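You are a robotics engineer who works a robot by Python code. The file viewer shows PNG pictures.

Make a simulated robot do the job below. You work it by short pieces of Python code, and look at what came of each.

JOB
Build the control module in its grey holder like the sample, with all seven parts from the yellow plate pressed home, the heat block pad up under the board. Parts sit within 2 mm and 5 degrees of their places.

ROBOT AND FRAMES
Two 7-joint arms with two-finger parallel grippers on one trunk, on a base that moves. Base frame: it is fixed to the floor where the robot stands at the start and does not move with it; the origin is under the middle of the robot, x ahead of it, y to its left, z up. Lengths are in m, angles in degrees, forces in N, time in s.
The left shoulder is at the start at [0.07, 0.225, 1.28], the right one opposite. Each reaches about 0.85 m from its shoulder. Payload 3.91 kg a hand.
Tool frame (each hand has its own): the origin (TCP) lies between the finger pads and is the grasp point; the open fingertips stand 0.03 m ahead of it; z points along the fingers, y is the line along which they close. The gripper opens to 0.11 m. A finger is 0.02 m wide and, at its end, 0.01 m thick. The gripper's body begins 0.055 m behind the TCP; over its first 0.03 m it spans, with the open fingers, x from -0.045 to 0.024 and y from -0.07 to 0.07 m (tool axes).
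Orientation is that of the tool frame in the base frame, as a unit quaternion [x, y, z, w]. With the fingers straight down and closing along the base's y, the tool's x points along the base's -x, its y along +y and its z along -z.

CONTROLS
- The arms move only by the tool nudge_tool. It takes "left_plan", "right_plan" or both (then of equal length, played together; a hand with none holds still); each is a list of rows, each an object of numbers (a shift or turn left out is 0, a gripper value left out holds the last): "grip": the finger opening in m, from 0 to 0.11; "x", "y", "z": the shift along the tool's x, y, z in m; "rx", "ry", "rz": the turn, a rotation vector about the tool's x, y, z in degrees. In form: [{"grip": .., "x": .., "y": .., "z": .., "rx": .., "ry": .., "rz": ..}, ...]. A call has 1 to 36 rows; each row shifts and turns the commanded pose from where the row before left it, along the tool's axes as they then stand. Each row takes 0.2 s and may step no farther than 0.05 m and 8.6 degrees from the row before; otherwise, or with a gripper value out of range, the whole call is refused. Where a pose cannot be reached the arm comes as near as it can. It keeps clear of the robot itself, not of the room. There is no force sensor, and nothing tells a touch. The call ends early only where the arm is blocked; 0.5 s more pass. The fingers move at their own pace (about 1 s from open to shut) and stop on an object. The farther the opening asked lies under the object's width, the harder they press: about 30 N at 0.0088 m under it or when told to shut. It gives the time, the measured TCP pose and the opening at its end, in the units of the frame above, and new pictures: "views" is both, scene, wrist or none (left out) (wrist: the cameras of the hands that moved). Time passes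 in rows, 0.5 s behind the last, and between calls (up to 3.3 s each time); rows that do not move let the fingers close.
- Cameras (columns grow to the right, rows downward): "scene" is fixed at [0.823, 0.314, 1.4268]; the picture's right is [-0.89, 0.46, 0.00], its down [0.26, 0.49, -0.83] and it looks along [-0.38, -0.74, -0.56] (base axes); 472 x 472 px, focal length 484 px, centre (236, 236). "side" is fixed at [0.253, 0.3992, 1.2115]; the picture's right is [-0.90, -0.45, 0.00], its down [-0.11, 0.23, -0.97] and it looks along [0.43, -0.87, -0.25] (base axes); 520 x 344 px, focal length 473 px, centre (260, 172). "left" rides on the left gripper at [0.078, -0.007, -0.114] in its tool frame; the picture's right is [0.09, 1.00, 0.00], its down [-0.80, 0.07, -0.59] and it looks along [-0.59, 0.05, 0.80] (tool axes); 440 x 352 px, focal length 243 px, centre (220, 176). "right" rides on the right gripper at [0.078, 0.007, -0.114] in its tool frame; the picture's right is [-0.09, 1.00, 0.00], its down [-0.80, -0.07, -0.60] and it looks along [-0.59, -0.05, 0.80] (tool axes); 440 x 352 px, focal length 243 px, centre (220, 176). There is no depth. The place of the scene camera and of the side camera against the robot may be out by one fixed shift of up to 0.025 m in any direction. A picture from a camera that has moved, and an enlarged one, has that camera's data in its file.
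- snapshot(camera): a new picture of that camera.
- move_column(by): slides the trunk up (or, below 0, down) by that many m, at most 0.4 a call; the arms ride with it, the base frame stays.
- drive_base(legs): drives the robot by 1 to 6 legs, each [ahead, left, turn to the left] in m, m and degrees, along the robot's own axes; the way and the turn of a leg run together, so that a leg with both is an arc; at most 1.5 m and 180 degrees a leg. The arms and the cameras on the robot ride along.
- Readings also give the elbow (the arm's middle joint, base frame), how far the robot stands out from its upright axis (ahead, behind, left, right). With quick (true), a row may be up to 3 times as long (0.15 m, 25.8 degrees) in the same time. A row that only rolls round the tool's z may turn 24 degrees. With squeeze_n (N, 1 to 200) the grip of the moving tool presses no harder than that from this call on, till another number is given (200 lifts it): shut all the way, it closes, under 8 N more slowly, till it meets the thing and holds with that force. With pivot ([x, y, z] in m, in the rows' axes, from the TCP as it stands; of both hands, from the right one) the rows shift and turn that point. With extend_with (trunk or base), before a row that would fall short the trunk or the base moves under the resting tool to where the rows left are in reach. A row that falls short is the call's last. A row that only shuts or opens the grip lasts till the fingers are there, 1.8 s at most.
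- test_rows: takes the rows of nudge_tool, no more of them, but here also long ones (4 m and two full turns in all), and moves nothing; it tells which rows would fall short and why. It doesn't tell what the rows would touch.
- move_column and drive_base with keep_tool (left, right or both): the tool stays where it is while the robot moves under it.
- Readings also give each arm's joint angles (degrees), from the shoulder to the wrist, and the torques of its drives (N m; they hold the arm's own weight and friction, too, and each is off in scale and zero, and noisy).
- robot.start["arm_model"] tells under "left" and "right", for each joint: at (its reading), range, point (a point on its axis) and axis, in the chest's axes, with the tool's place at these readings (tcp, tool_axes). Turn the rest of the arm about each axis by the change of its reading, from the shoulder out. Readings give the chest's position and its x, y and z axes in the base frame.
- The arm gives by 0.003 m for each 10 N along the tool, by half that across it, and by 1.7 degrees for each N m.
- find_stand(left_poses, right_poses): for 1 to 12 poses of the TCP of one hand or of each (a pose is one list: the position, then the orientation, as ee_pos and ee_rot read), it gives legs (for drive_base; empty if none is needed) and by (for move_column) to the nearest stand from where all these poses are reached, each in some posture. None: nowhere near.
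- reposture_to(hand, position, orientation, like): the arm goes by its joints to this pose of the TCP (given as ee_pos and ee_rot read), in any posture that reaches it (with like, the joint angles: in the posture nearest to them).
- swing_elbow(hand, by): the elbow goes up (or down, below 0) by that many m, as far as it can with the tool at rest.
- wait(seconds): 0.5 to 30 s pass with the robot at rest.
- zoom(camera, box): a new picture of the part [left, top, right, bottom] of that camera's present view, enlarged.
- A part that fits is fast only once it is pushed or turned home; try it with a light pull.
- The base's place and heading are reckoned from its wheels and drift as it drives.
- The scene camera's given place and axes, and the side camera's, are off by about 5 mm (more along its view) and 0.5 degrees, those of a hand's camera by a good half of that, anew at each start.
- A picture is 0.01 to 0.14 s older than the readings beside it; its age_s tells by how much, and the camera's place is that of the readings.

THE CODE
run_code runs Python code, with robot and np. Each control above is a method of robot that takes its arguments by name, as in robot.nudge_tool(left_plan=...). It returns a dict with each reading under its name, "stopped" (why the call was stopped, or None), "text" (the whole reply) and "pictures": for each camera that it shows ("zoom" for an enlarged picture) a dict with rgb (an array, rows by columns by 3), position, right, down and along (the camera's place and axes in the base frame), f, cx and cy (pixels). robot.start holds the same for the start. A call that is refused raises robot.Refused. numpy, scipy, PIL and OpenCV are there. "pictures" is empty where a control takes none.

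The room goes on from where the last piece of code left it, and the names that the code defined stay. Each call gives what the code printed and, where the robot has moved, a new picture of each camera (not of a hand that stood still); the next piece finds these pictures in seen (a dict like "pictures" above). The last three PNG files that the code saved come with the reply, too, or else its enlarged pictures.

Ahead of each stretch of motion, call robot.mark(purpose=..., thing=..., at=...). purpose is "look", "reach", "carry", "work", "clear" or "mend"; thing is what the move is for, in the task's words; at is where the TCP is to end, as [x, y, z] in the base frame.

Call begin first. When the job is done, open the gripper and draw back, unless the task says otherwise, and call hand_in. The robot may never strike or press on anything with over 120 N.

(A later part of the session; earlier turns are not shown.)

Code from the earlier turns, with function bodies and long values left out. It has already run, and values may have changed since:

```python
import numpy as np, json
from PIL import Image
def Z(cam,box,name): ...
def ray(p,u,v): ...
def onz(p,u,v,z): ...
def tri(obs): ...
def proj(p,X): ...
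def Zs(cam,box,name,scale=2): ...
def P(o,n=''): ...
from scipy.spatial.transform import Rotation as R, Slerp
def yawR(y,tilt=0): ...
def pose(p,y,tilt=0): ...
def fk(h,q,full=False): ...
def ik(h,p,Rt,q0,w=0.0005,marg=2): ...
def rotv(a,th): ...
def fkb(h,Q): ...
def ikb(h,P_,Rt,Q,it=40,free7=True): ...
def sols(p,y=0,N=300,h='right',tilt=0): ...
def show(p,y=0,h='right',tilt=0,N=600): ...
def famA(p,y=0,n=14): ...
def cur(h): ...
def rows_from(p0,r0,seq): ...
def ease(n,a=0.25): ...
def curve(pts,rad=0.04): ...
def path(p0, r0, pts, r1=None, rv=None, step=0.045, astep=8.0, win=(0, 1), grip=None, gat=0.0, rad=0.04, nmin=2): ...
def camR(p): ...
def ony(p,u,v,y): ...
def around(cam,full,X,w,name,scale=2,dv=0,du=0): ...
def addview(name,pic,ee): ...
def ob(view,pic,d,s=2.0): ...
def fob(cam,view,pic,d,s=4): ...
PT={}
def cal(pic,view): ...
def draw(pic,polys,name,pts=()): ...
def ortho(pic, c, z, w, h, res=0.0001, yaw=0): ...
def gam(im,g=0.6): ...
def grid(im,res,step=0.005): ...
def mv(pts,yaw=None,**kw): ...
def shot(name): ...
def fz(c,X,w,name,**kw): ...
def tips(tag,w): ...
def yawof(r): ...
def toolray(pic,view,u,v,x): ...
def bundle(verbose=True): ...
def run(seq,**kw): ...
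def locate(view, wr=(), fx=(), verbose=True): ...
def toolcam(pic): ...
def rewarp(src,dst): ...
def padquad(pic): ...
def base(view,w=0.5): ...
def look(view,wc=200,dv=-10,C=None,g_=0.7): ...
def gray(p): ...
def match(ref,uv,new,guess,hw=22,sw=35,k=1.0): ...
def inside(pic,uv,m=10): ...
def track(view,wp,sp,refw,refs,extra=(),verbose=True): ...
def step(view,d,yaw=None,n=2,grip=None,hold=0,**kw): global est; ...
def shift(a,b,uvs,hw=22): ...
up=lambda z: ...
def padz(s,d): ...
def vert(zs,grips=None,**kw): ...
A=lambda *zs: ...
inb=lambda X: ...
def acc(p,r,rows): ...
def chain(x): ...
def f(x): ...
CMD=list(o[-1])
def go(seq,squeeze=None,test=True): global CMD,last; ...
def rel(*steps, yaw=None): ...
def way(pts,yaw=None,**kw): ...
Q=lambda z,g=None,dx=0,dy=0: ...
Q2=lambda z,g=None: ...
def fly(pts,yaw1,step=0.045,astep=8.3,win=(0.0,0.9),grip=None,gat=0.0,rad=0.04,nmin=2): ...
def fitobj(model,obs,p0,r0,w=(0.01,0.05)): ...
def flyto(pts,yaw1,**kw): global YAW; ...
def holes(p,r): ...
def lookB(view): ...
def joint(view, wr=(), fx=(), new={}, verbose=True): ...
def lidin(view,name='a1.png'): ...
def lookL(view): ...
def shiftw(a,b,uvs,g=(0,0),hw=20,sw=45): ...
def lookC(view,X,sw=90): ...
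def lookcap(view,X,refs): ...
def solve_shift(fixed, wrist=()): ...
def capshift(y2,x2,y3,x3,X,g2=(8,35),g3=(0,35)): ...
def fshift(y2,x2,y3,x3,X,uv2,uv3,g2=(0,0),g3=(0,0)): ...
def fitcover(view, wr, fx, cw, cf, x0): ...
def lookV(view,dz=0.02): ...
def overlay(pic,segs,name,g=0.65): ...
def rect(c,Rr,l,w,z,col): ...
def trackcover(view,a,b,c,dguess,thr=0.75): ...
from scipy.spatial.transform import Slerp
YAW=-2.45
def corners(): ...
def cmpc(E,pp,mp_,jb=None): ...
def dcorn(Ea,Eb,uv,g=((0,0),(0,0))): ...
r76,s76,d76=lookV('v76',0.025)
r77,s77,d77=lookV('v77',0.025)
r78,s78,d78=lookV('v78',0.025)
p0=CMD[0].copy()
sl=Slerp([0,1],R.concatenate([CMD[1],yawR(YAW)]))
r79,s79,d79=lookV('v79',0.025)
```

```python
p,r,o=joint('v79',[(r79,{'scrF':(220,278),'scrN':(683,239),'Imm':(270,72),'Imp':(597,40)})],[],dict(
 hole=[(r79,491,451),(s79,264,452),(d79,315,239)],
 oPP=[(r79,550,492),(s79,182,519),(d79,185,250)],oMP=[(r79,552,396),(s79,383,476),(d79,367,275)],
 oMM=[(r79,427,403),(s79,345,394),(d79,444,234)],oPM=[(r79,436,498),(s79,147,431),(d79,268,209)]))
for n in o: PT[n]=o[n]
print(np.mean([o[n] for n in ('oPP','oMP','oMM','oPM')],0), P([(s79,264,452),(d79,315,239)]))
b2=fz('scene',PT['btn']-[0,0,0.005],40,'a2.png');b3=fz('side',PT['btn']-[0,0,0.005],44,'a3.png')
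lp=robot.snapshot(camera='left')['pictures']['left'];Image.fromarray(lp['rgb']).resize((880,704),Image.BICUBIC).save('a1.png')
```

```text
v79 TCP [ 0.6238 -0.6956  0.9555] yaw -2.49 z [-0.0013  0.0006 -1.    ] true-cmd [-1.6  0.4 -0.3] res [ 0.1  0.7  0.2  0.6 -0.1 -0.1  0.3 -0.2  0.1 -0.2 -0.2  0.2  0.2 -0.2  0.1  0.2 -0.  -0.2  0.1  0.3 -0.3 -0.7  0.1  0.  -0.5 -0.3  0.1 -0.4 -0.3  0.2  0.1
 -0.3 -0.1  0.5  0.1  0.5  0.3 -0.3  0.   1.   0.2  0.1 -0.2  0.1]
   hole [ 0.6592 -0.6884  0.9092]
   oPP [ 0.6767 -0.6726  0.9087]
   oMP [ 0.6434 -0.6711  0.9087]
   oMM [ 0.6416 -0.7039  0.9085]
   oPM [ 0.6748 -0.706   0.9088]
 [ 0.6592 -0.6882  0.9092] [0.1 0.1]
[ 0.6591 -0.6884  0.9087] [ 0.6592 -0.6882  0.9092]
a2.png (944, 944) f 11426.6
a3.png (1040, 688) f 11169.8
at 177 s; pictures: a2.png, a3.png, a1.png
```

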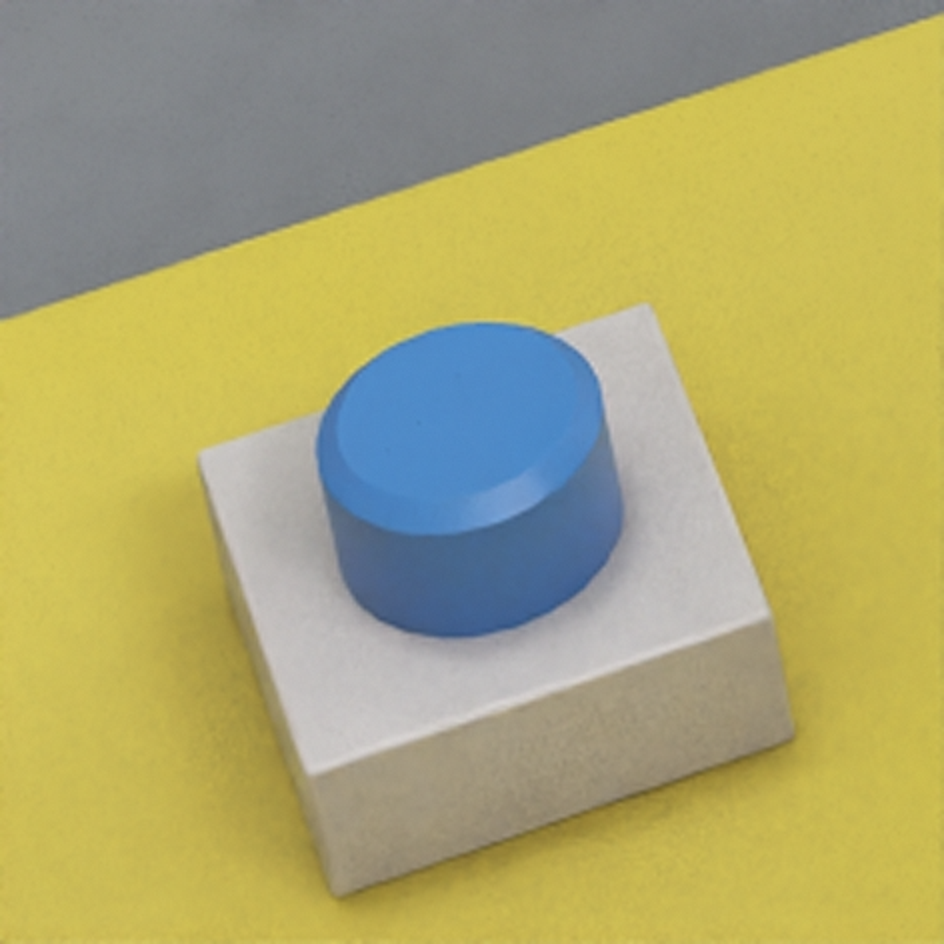

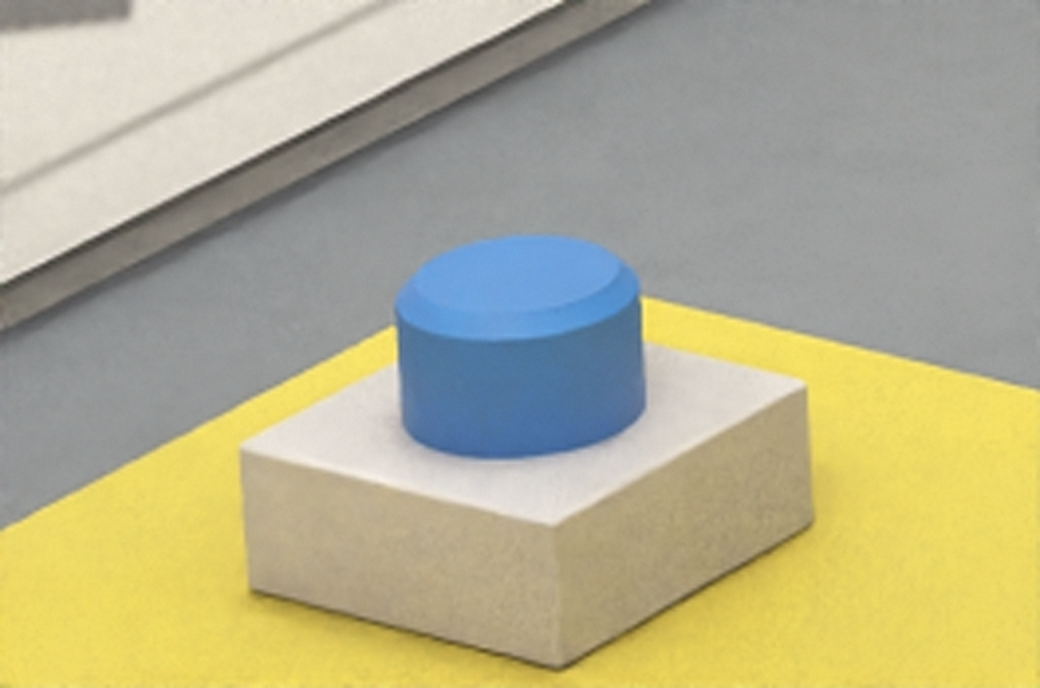

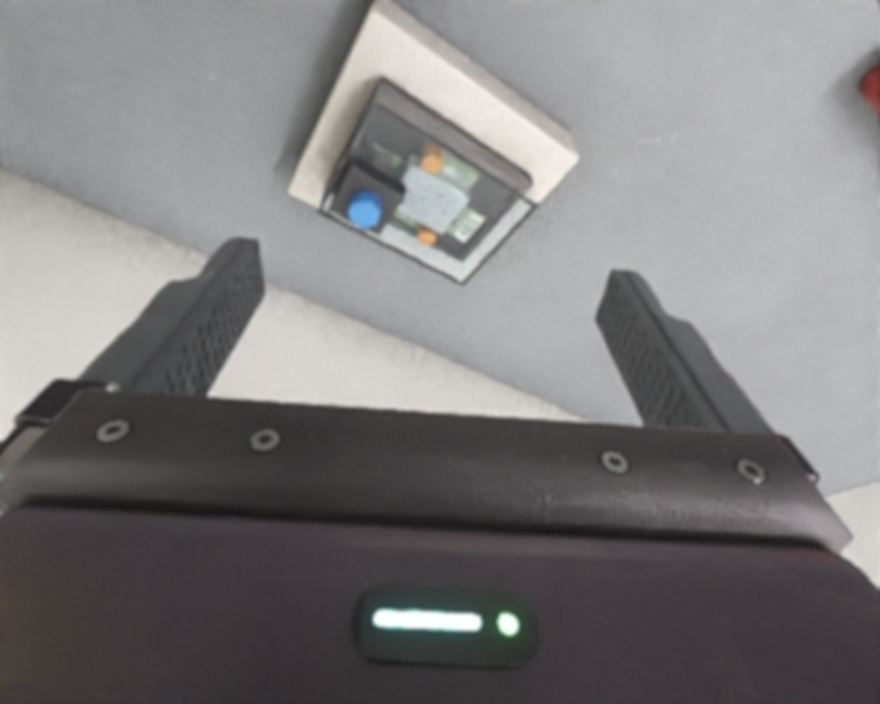

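```python
PT['btn']=P([(b2,458,411),(b3,518,273)],'btn');bb=P([(b2,482,527),(b3,524,408)],'head bottom')
print('dia',245/b3['f']*((PT['btn']-b3['position'])@b3['along']))
for n,a,b in [('wA',(199,456),None),('wB',(651,304),(805,381)),('wC',(768,617),(554,524)),('wD',(311,775),(241,448))]:
    PT[n]=P([(b2,*a),(b3,*b)],n) if b else onz(b2,*a,0.8685)
robot.mark(purpose='reach',thing='blue button',at=[float(PT['btn'][0]),float(PT['btn'][1]),0.9015])
x,y=PT['btn'][:2]+[0.0005,0.0015]
flyto([(0.632,-0.66,0.972),(x,y-0.02,0.970),(x,y,0.935),(x,y,0.9045)],88.0,grip=0.034,win=(0.03,0.8),tail=[(0,0,0)])
r80,s80,d80=lookC('v80',PT['btn']+[0,0,0.015],sw=110)
```

```text
btn [ 0.7319 -0.2198  0.8799] [0.1 0.1]
head bottom [ 0.7319 -0.2198  0.8692] [0. 0.]
dia 0.018137251068585106
wB [ 0.7166 -0.2336  0.8688] [0.1 0.1]
wC [ 0.718  -0.2048  0.8684] [0.2 0.2]
wD [ 0.7471 -0.2058  0.8685] [0.1 0.1]
rows 18 t 180.9 stopped None cmd [ 0.7324 -0.2183  0.9045] read-cmd mm [-0.4  0.1  1.4] rot [ 0.    0.16 -0.11] grip 0.0346
  q [82.7, 24.1, -111.3, 74.7, -64.6, -0.4, 54.1] tq [18.68, -0.37, 7.46, -0.28, -0.07, 0.0, -0.17]
a1.png (880, 704) f 1943.0
a2.png (944, 944) f 4155.2
a3.png (1040, 688) f 8189.6
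at 181 s; pictures: scene, right, side, a1.png, a2.png, a3.png
```

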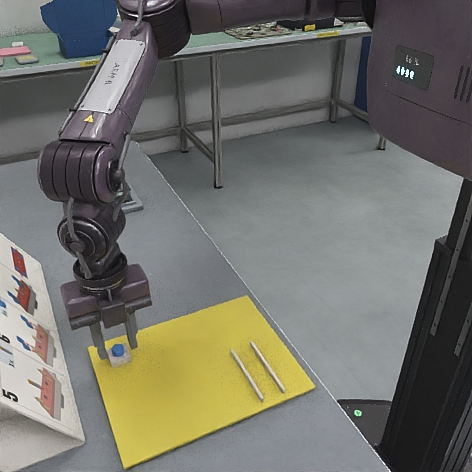

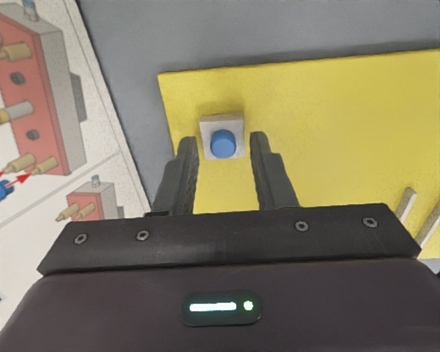

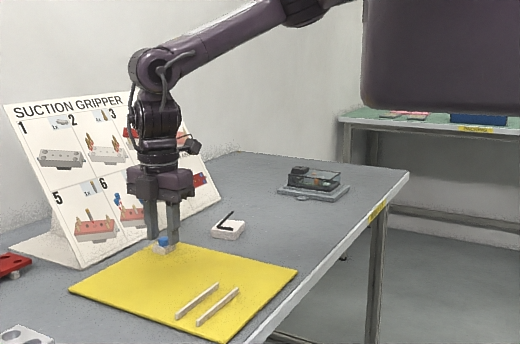

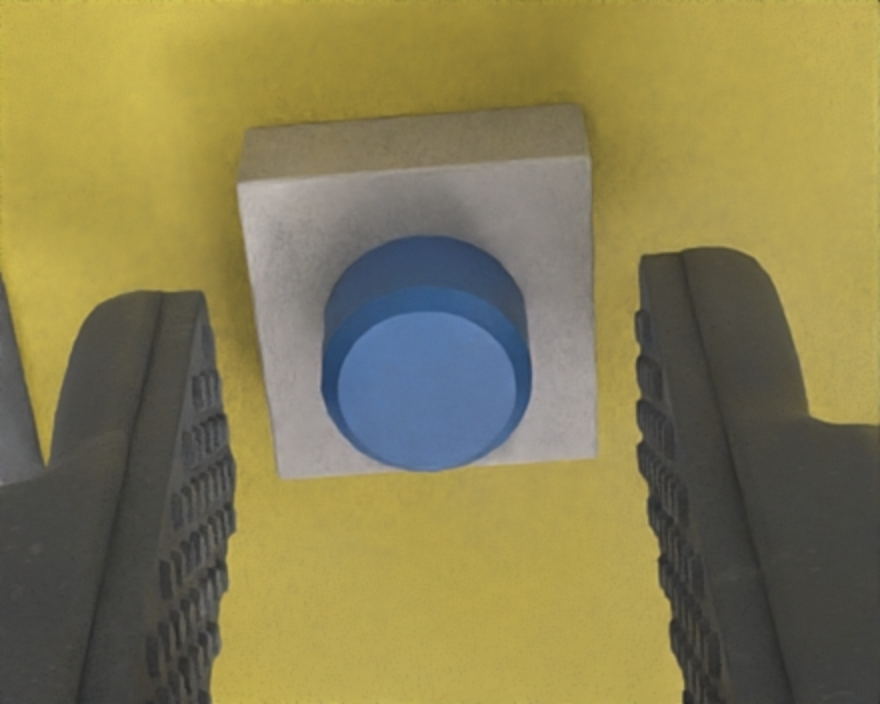

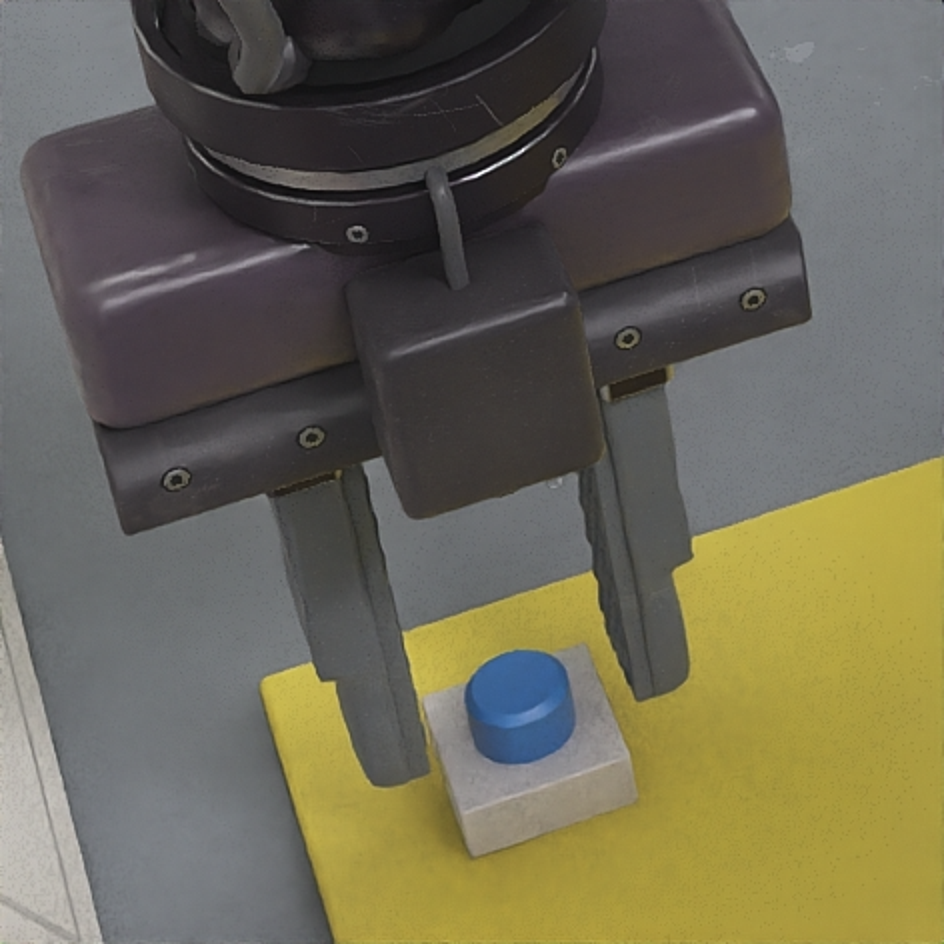

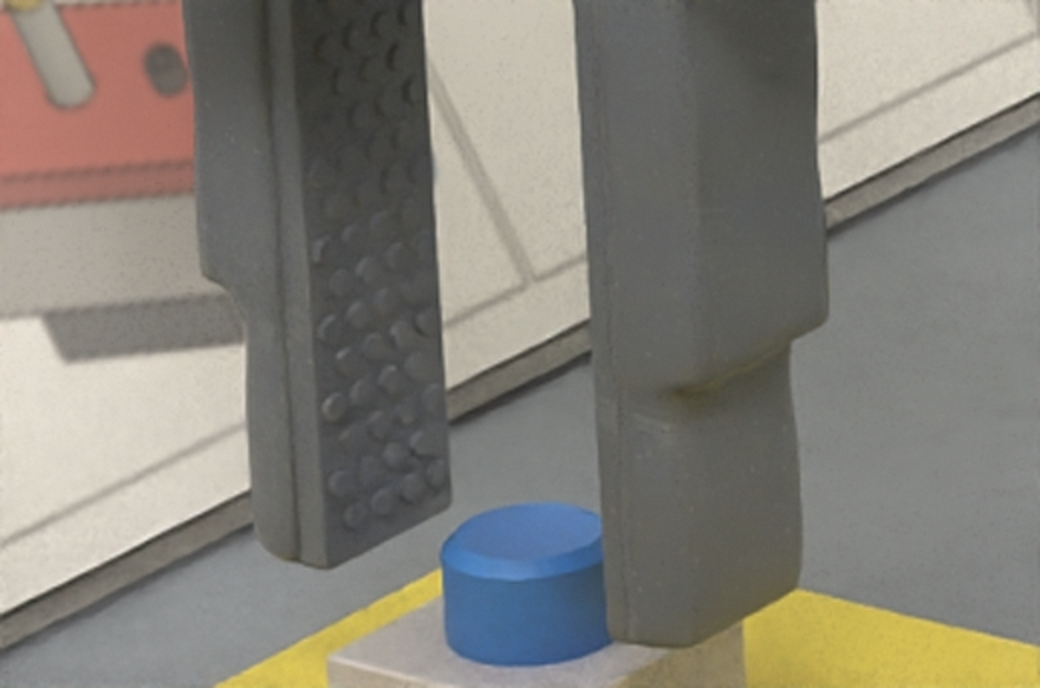

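```python
p,r=locate('v80',[(r80,{'btn':(427,388),'wA':(238,183),'wB':(591,155),'wC':(597,457),'wD':(279,479)})],[(s80,{'Ua':(176,480),'Ub':(312,437),'Uc':(627,338),'Ud':(753,299)})])
print('button in tool',r.inv().apply(PT['btn']-p)*1000,'true-cmd',(p-CMD[0])*1000)
```

```text
v80 TCP [ 0.7318 -0.219   0.9059] yaw 87.77 z [-0.0015 -0.0008 -1.    ] res [ 0.4  0.5 -0.1  0.   0.1  0.9 -0.3 -1.1  0.4 -0.4  0.2 -0.5 -0.4  0.1  0.6  0.3  0.   0.2  0.1 -0.5 -0.1  0.   0.8  0.2] sd mm [0.11 0.14 0.26]
button in tool [ 0.7935 -0.1659 26.0184] true-cmd [-0.5972 -0.6789  1.3801]
at 181 s; pictures: none, as the robot has not moved
```

```python
go(rel((0,-0.2,-3.8,0.026),(0,-0.2,-3.8),(0,-0.2,-3.8,0.0),(0,-0.2,-3.8)))
robot.mark(purpose='carry',thing='blue button',at=[0.6592,-0.6884,0.941])
go(rel((0,0,4),(0,0,12),(0,0,22),(0,0,34)))
r81,s81,d81=lookC('v81',PT['btn']+[0,0,0.025],sw=110)
```

```text
rows 4 t 182.1 stopped None cmd [ 0.7324 -0.2185  0.9007] read-cmd mm [-0.8 -1.4  0.8] rot [-0.08  0.24 -0.11] grip 0.0165
  q [82.2, 23.8, -111.5, 74.0, -64.3, -0.4, 53.7] tq [19.03, -1.0, 7.52, -0.31, -0.07, -0.11, -0.13]
rows 4 t 183.3 stopped None cmd [ 0.7324 -0.2185  0.9347] read-cmd mm [-0.3 -2.2  0.6] rot [-0.08  0.24 -0.11] grip 0.0165
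  q [85.4, 25.8, -109.5, 77.9, -68.0, 0.2, 55.0] tq [18.72, -0.35, 7.85, -0.17, -0.12, -0.01, -0.15]
a1.png (880, 704) f 1943.0
a2.png (944, 944) f 4155.2
a3.png (1040, 688) f 8189.6
at 183 s; pictures: scene, right, side, a1.png, a2.png, a3.png
```

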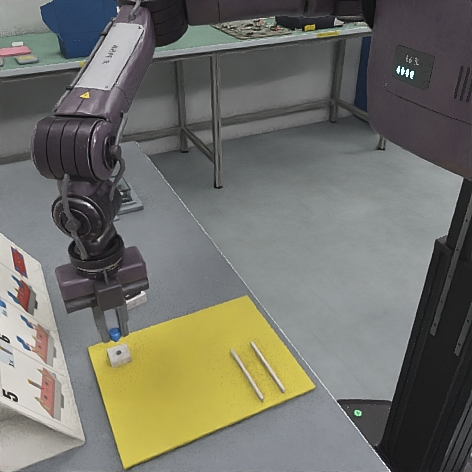

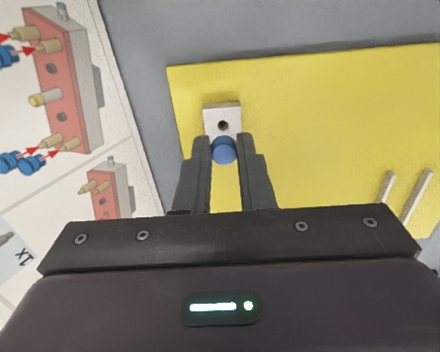

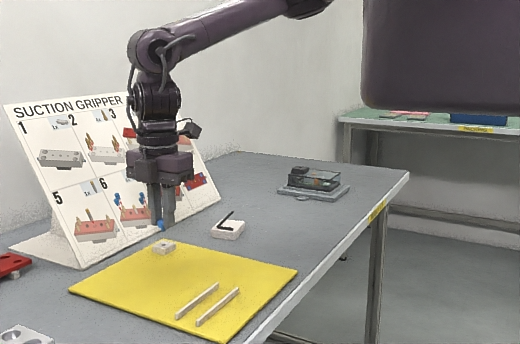

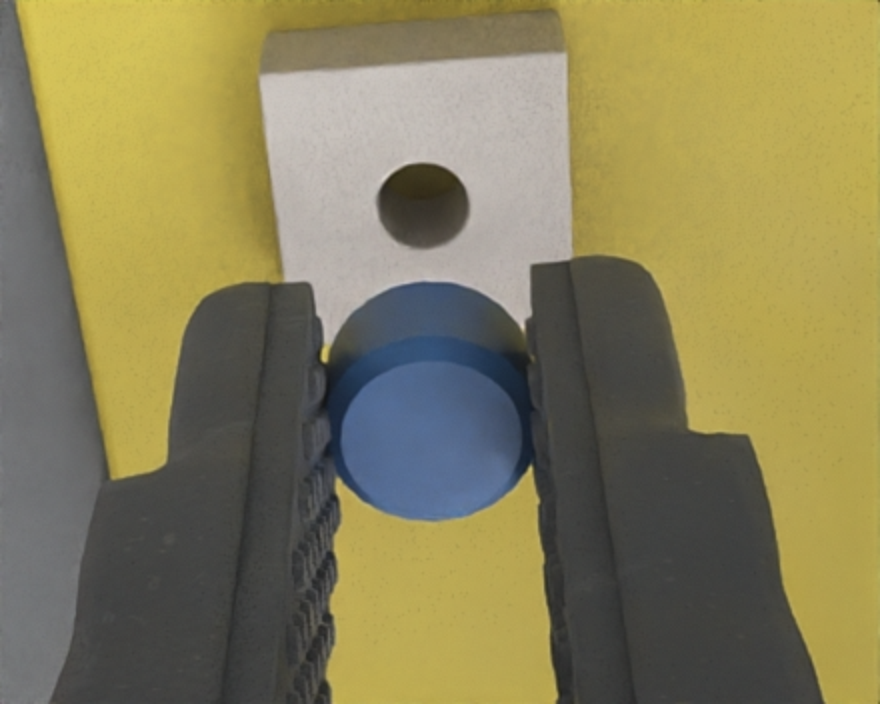

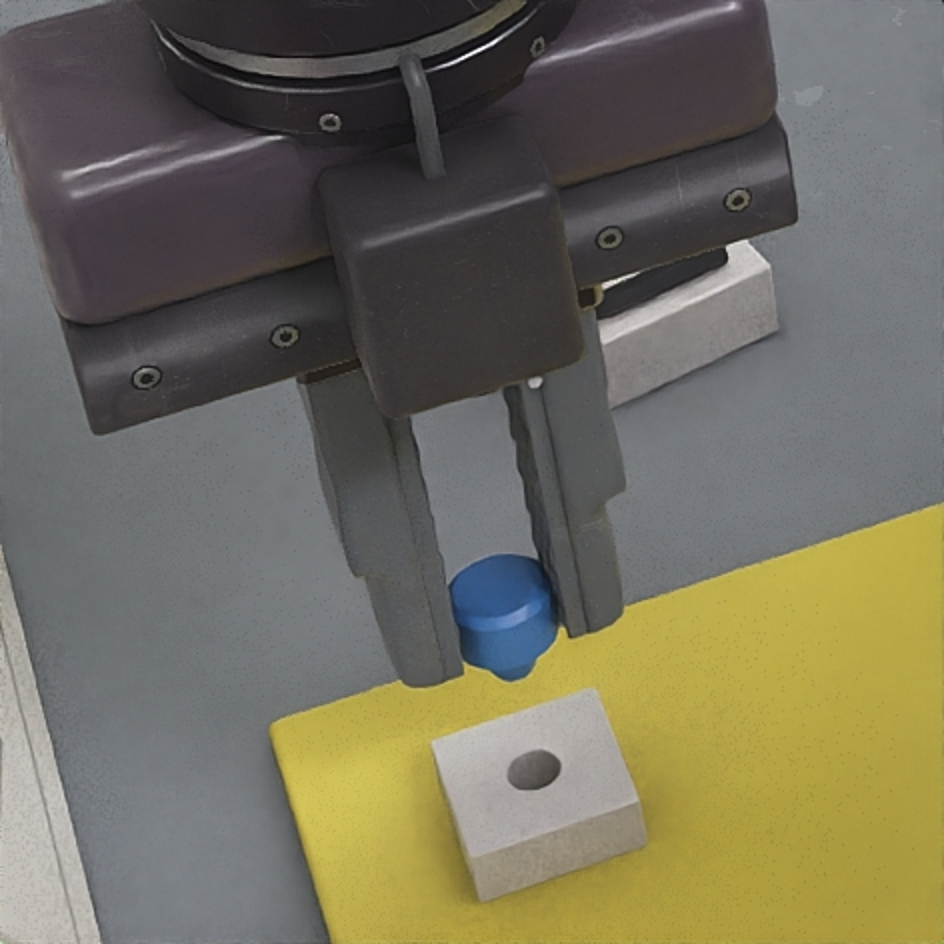

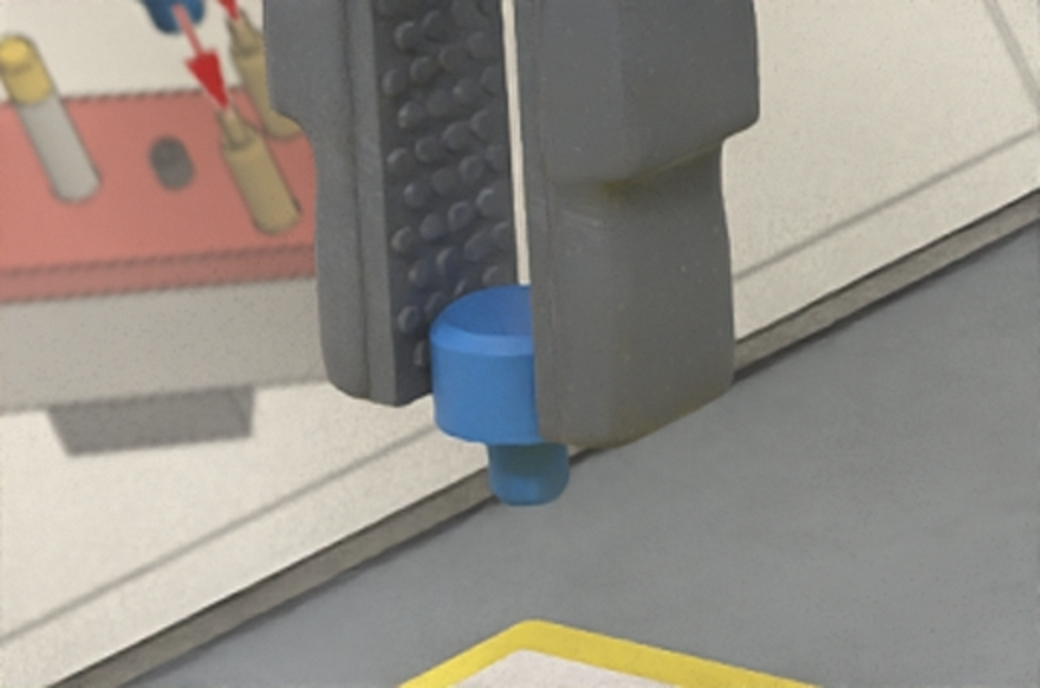

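```python
g2=fz('scene',PT['btn']+[0,0,0.022],26,'a2.png');g3=fz('side',PT['btn']+[0,0,0.024],28,'a3.png')
p,r,o=joint('v81',[(r81,{'wA':(260,74),'wB':(567,51)})],[(s81,{'Ua':(146,377),'Ub':(285,336),'Uc':(609,238),'Ud':(737,200)})],dict(top=[(r81,431,439),(s81,499,585),(d81,522,311)],tip=[(s81,516,667),(d81,529,495)]))
print(r.inv().apply(o['top']-p)*1000,r.inv().apply(o['tip']-p)*1000)
```

```text
a2.png (944, 944) f 15493.8
a3.png (1040, 688) f 15122.2
v81 TCP [ 0.7316 -0.2208  0.9345] yaw 87.67 z [-0.0035 -0.001  -1.    ] true-cmd [-0.7 -2.2 -0.2] res [-0.6  0.4 -0.4  0.5 -0.1  0.1 -0.2 -0.3  0.3  0.3  0.5 -0.   0.8 -0.3 -0.8  0.2 -0.7 -0.3 -0.   0.5  0.2 -0.3 -0.5 -0.2 -0.1  0.4  0.4  0.2]
   top [ 0.7316 -0.2199  0.9135]
   tip [ 0.7315 -0.2196  0.894 ]
[-0.8307 -0.0275 21.016 ] [-1.1999  0.0841 40.5107]
at 183 s; pictures: a2.png, a3.png
```

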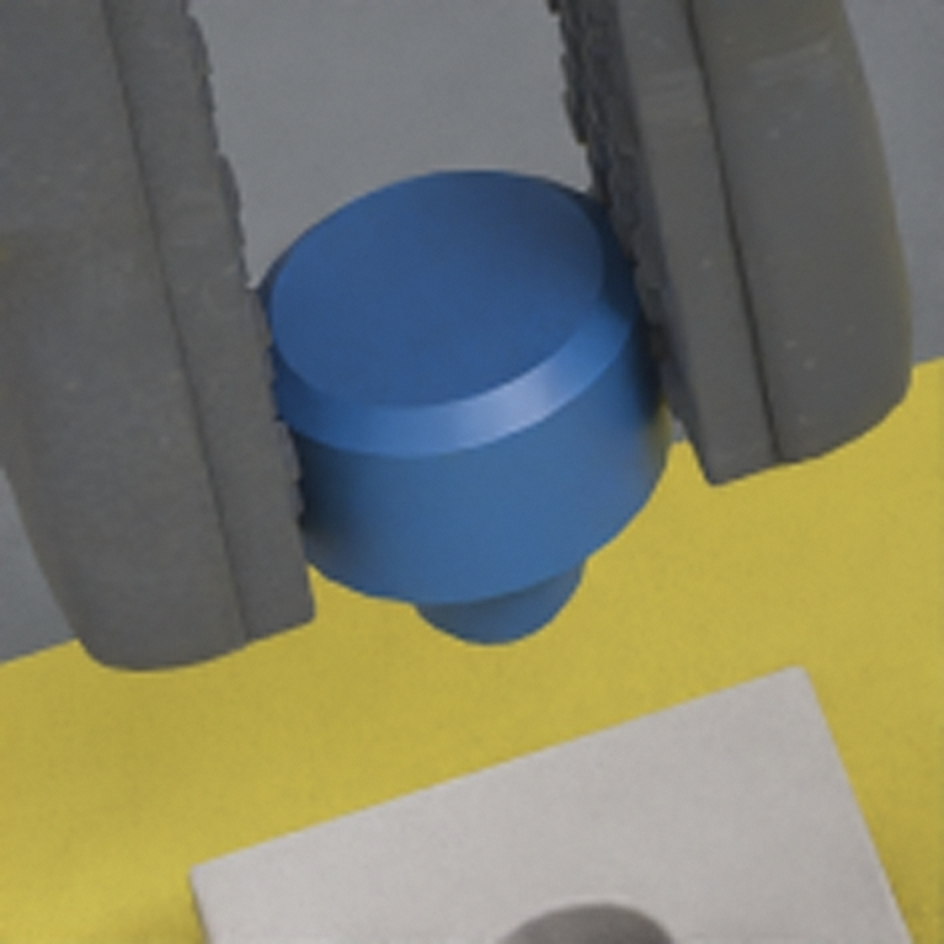

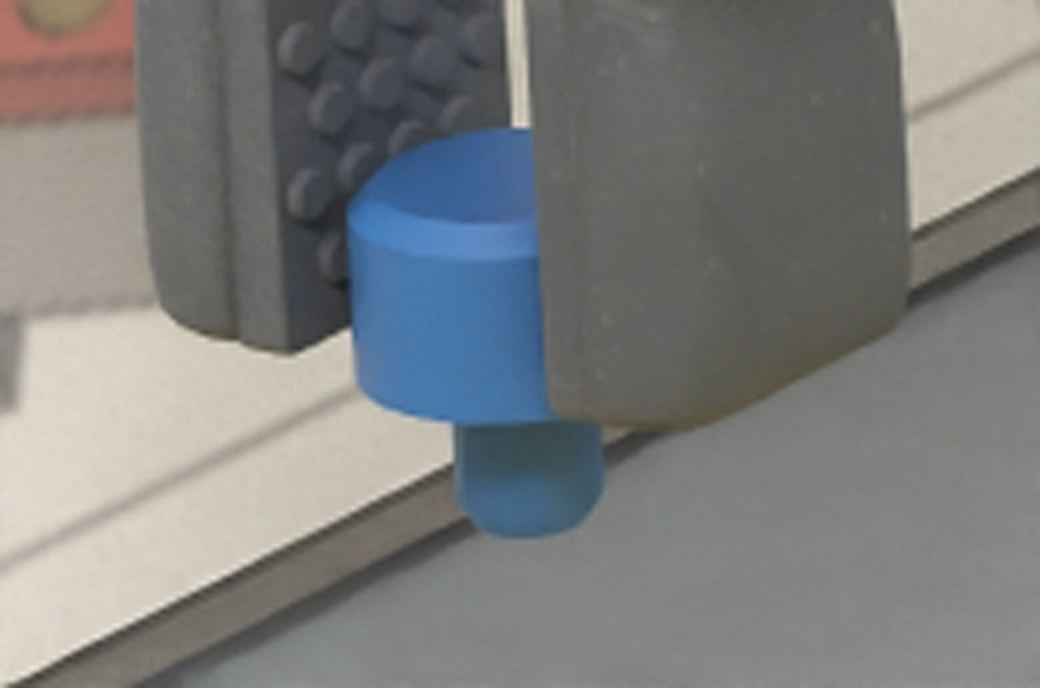

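```python
x,y=CMD[0][:2]
flyto([(x-0.003,y-0.02,0.975),(0.6587,-0.672,0.982),(0.6587,-0.6898,0.970),(0.6587,-0.6898,0.9528)],87.7,tail=[(0,0,0)])
XH=np.array([0.6592,-0.6884,0.917])
def lookH(view):
    w=shot(view);a=cal(Zs('right',[170,95,280,183],'a1.png'),view)
    b=fz('scene',XH,30,'a2.png');c=fz('side',XH,34,'a3.png')
    for q,n in ((a,'a1'),(b,'a2'),(c,'a3')): Image.fromarray(gam(q['rgb'],0.7)).save(n+'.png')
    return a,b,c
r82,s82,d82=lookH('v82')
```

```text
rows 15 t 187.3 stopped None cmd [ 0.6587 -0.6898  0.9528] read-cmd mm [-1.5 -1.9  0.2] rot [-0.   -0.16 -0.29] grip 0.0165
  q [91.7, 66.5, -123.1, 54.6, -63.3, 18.1, -5.1] tq [13.64, -0.88, 6.02, -2.94, 0.02, -0.04, -0.14]
a1.png (880, 704) f 1943.0
a2.png (944, 944) f 15235.6
a3.png (1040, 688) f 14450.0
at 187 s; pictures: scene, right, side, a1.png, a2.png, a3.png
```

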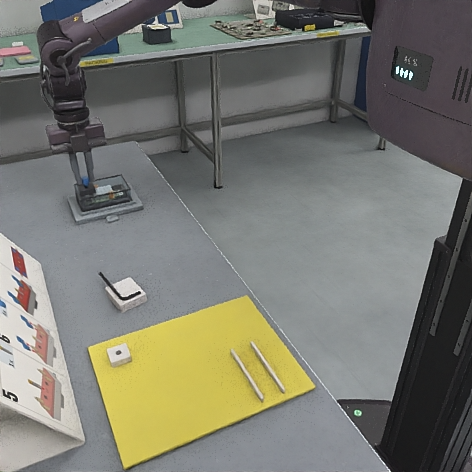

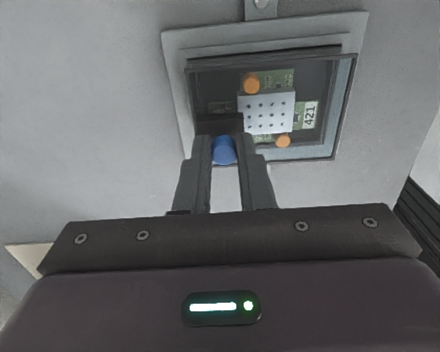

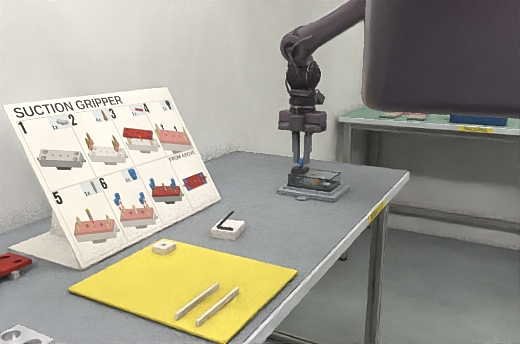

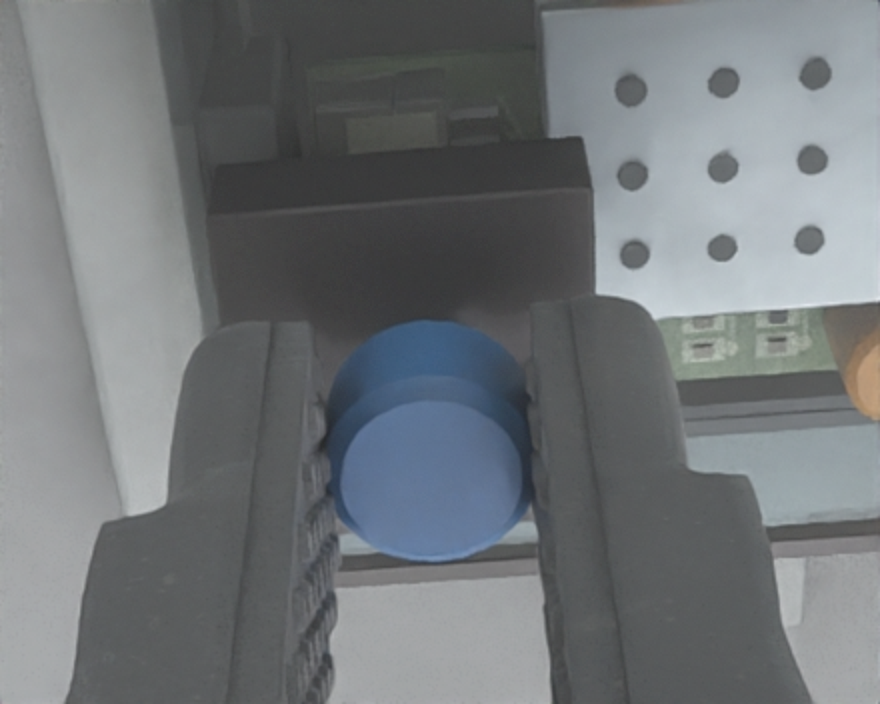

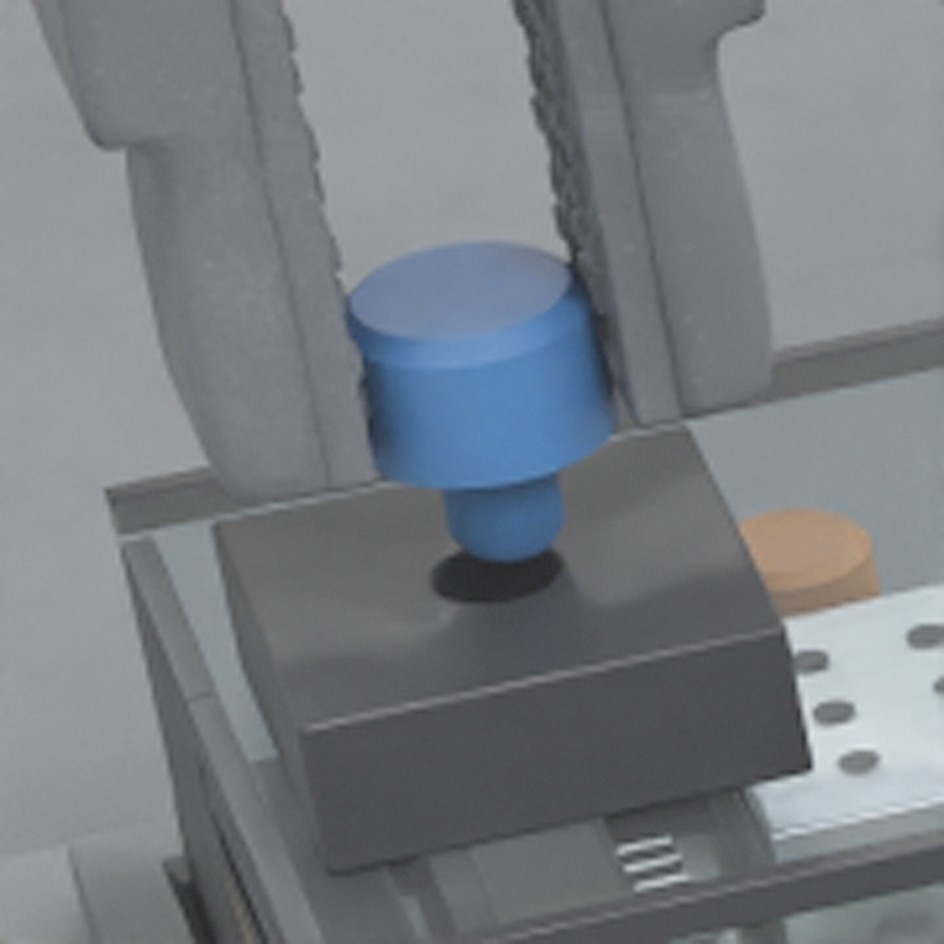

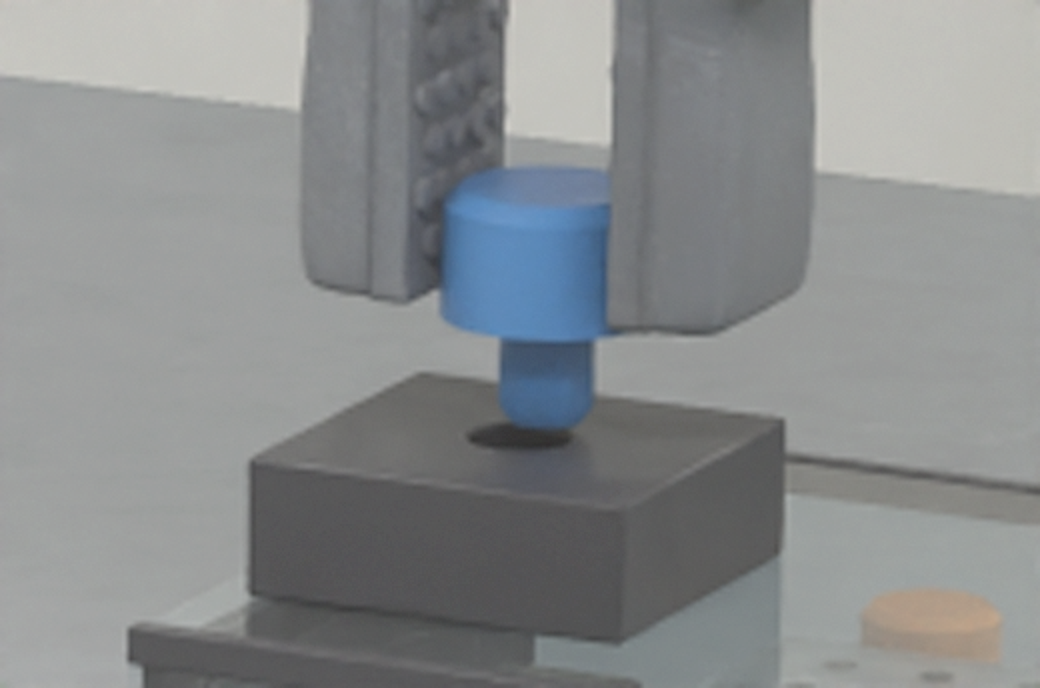

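```python
p,r,o=joint('v82',[(r82,{'oPM':(209,216),'oMM':(593,188)})],[],dict(top=[(r82,431,479),(s82,461,290),(d82,548,186)],tip=[(s82,510,543),(d82,547,421)]))
H_=P([(s82,497,573),(d82,521,435)],'hole')
print(r.inv().apply(o['top']-p)*1000,r.inv().apply(o['tip']-p)*1000)
print('top-hole',(o['top']-H_)*1000,'tip-hole',(o['tip']-H_)*1000,(o['tip']-PT['hole'])*1000)
tip82=o['tip'].copy()
```

```text
v82 TCP [ 0.6572 -0.6913  0.9523] yaw 87.27 z [ 0.003  -0.0046 -1.    ] true-cmd [-1.5 -1.5 -0.5] res [-0.1 -0.2 -0.2  0.1  0.2  0.1 -0.6  0.2  0.4  0.1  0.  -0.1 -0.   0.1 -0.1  0.5  0.3  0.  -0.   0. ]
   top [ 0.6575 -0.6899  0.9302]
   tip [ 0.6574 -0.6903  0.9102]
hole [ 0.659  -0.6884  0.9092] [0.1 0.1]
[-1.5164 -0.1658 22.0269] [-1.2026 -0.0454 42.0912]
top-hole [-1.4832 -1.5408 21.0493] tip-hole [-1.5589 -1.9405  0.9862] [-1.7833 -1.9292  1.0055]
at 187 s; pictures: none, as the robot has not moved
```

```python
go(rel((1.2,1.3,0),(1.2,1.3,0)))
r83,s83,d83=lookH('v83')
d=fshift(s82,s83,d82,d83,tip82,[(110,140),(740,25),(365,320)],[(460,200),(405,290),(455,320)],g2=(-15,10),g3=(-20,0))
print('tip-hole',(tip82+d-H_)*1000)
```

```text
rows 2 t 188.1 stopped None cmd [ 0.6599 -0.6885  0.9528] read-cmd mm [-1.4 -1.8  0.8] rot [-0.   -0.16 -0.29] grip 0.0165
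  q [91.7, 66.3, -123.0, 54.6, -63.5, 18.1, -4.9] tq [13.71, -0.82, 5.9, -2.51, -0.06, -0.08, -0.18]
a1.png (880, 704) f 1943.0
a2.png (944, 944) f 15235.6
a3.png (1040, 688) f 14450.0
[array([-22.8,  12.7]), array([-22.5,  12.9]), array([-22.3,  14. ])] [array([-32.4,   0.1]), array([-31. ,  -2.4]), array([-31.5,  -2.2])]
shift mm [2.   2.03 0.44] res [-0.   0.2  0.1 -0.2]
tip-hole [0.4413 0.089  1.4253]
at 188 s; pictures: scene, side, a1.png, a2.png, a3.png
```

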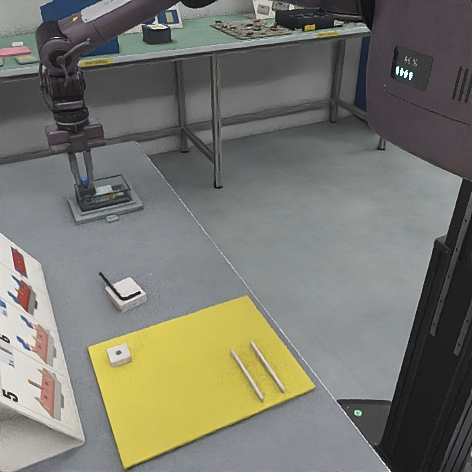

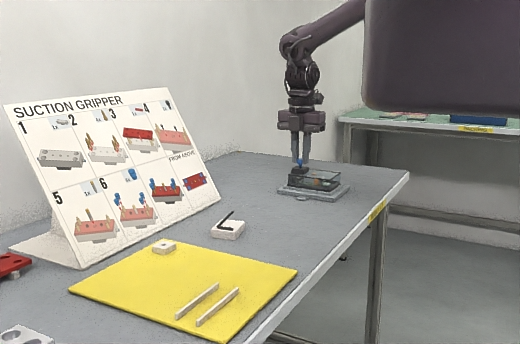

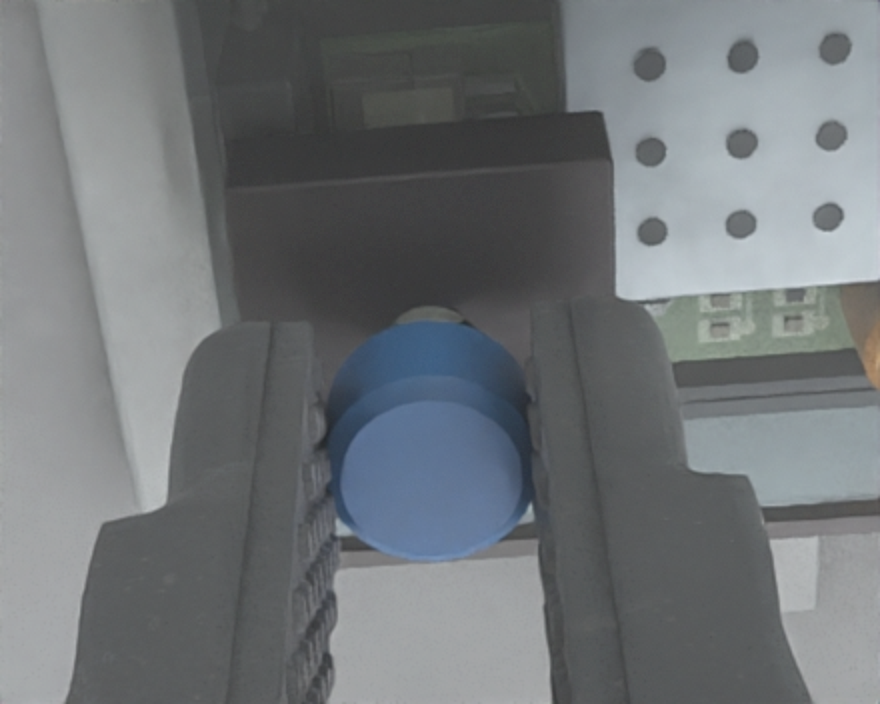

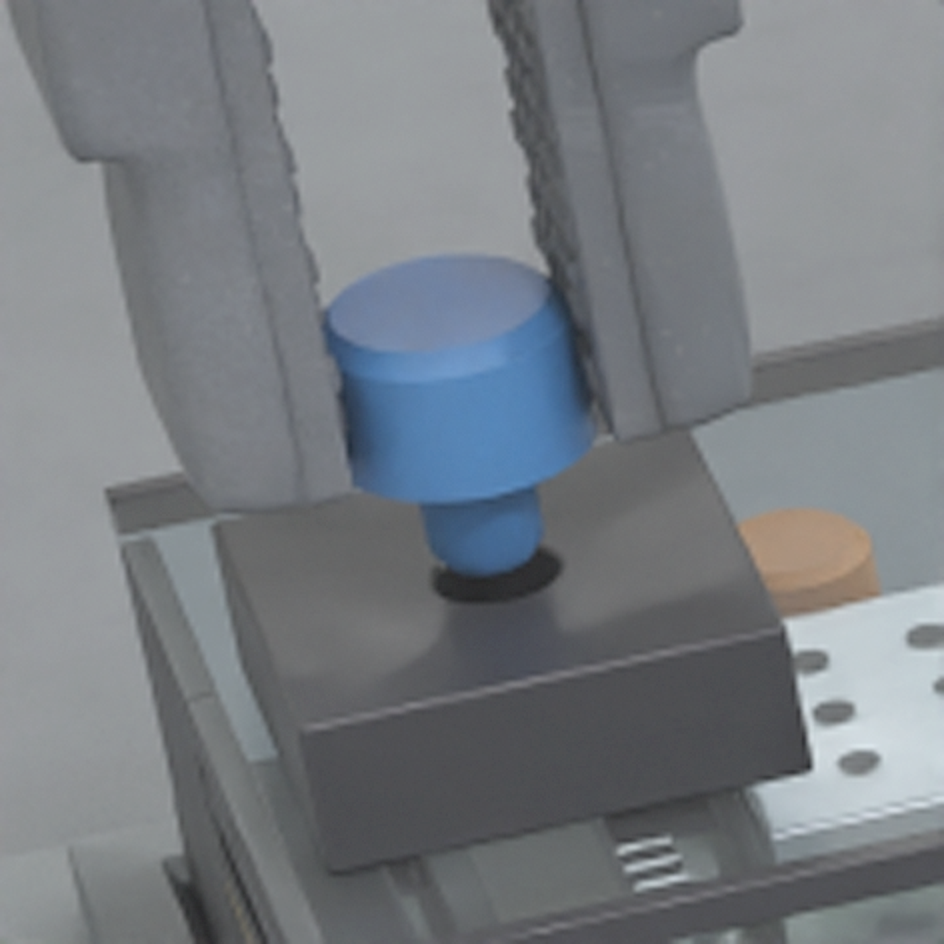

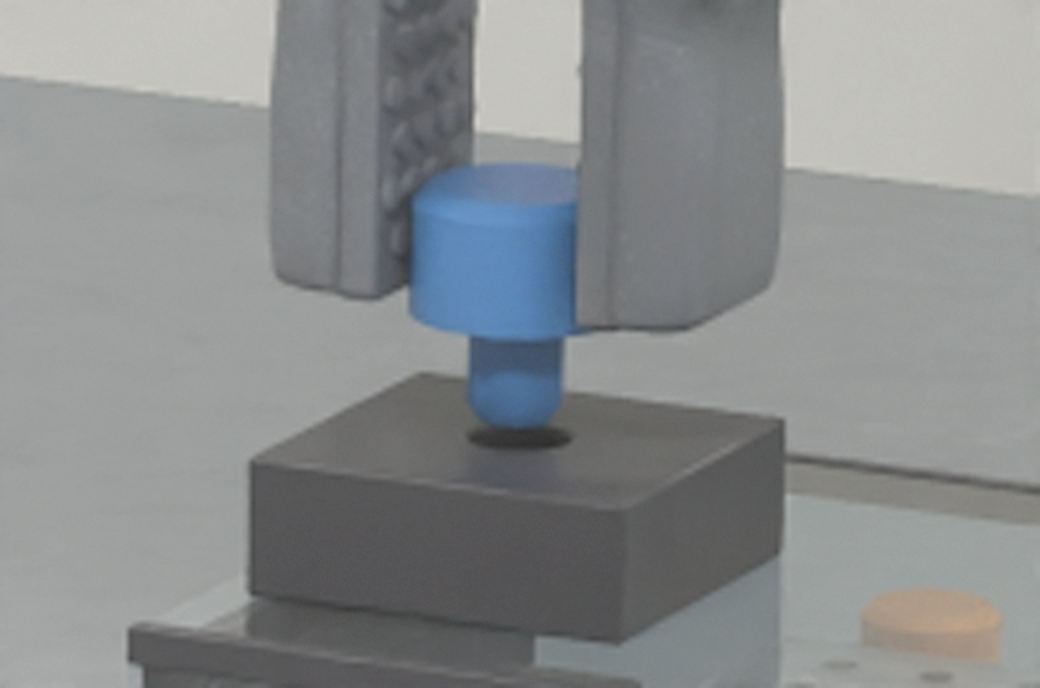

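```python
tip83=tip82+d
go(rel((-0.1,0,-2.5),(-0.1,0,-5),(-0.1,0,-7.5),(-0.1,0,-7.5)))
r84,s84,d84=lookH('v84')
d=fshift(s83,s84,d83,d84,tip83,[(90,152),(717,38),(343,334)],[(430,200),(375,288),(425,318)],g2=(20,100),g3=(0,100))
print('tip-hole',(tip83+d-H_)*1000)
```

```text
rows 4 t 189.0 stopped None cmd [ 0.6598 -0.6885  0.9453] read-cmd mm [-0.3 -1.6  0.9] rot [-0.   -0.16 -0.29] grip 0.0165
  q [90.4, 65.8, -122.8, 54.1, -62.4, 18.4, -4.5] tq [13.05, -1.66, 5.85, -2.78, 0.06, 0.06, -0.17]
a1.png (880, 704) f 1943.0
a2.png (944, 944) f 15235.6
a3.png (1040, 688) f 14450.0
[array([18.9, 95.6]), array([17.2, 95.3]), array([18.3, 93.6])] [array([-5.9, 82. ]), array([-7.7, 81.9]), array([nan, nan])]
shift mm [ 0.18  0.91 -6.98] res [ 0.3 -1.9 -1.1  1.9]
tip-hole [ 0.6239  1.0008 -5.5502]
at 189 s; pictures: scene, right, side, a1.png, a2.png, a3.png
```

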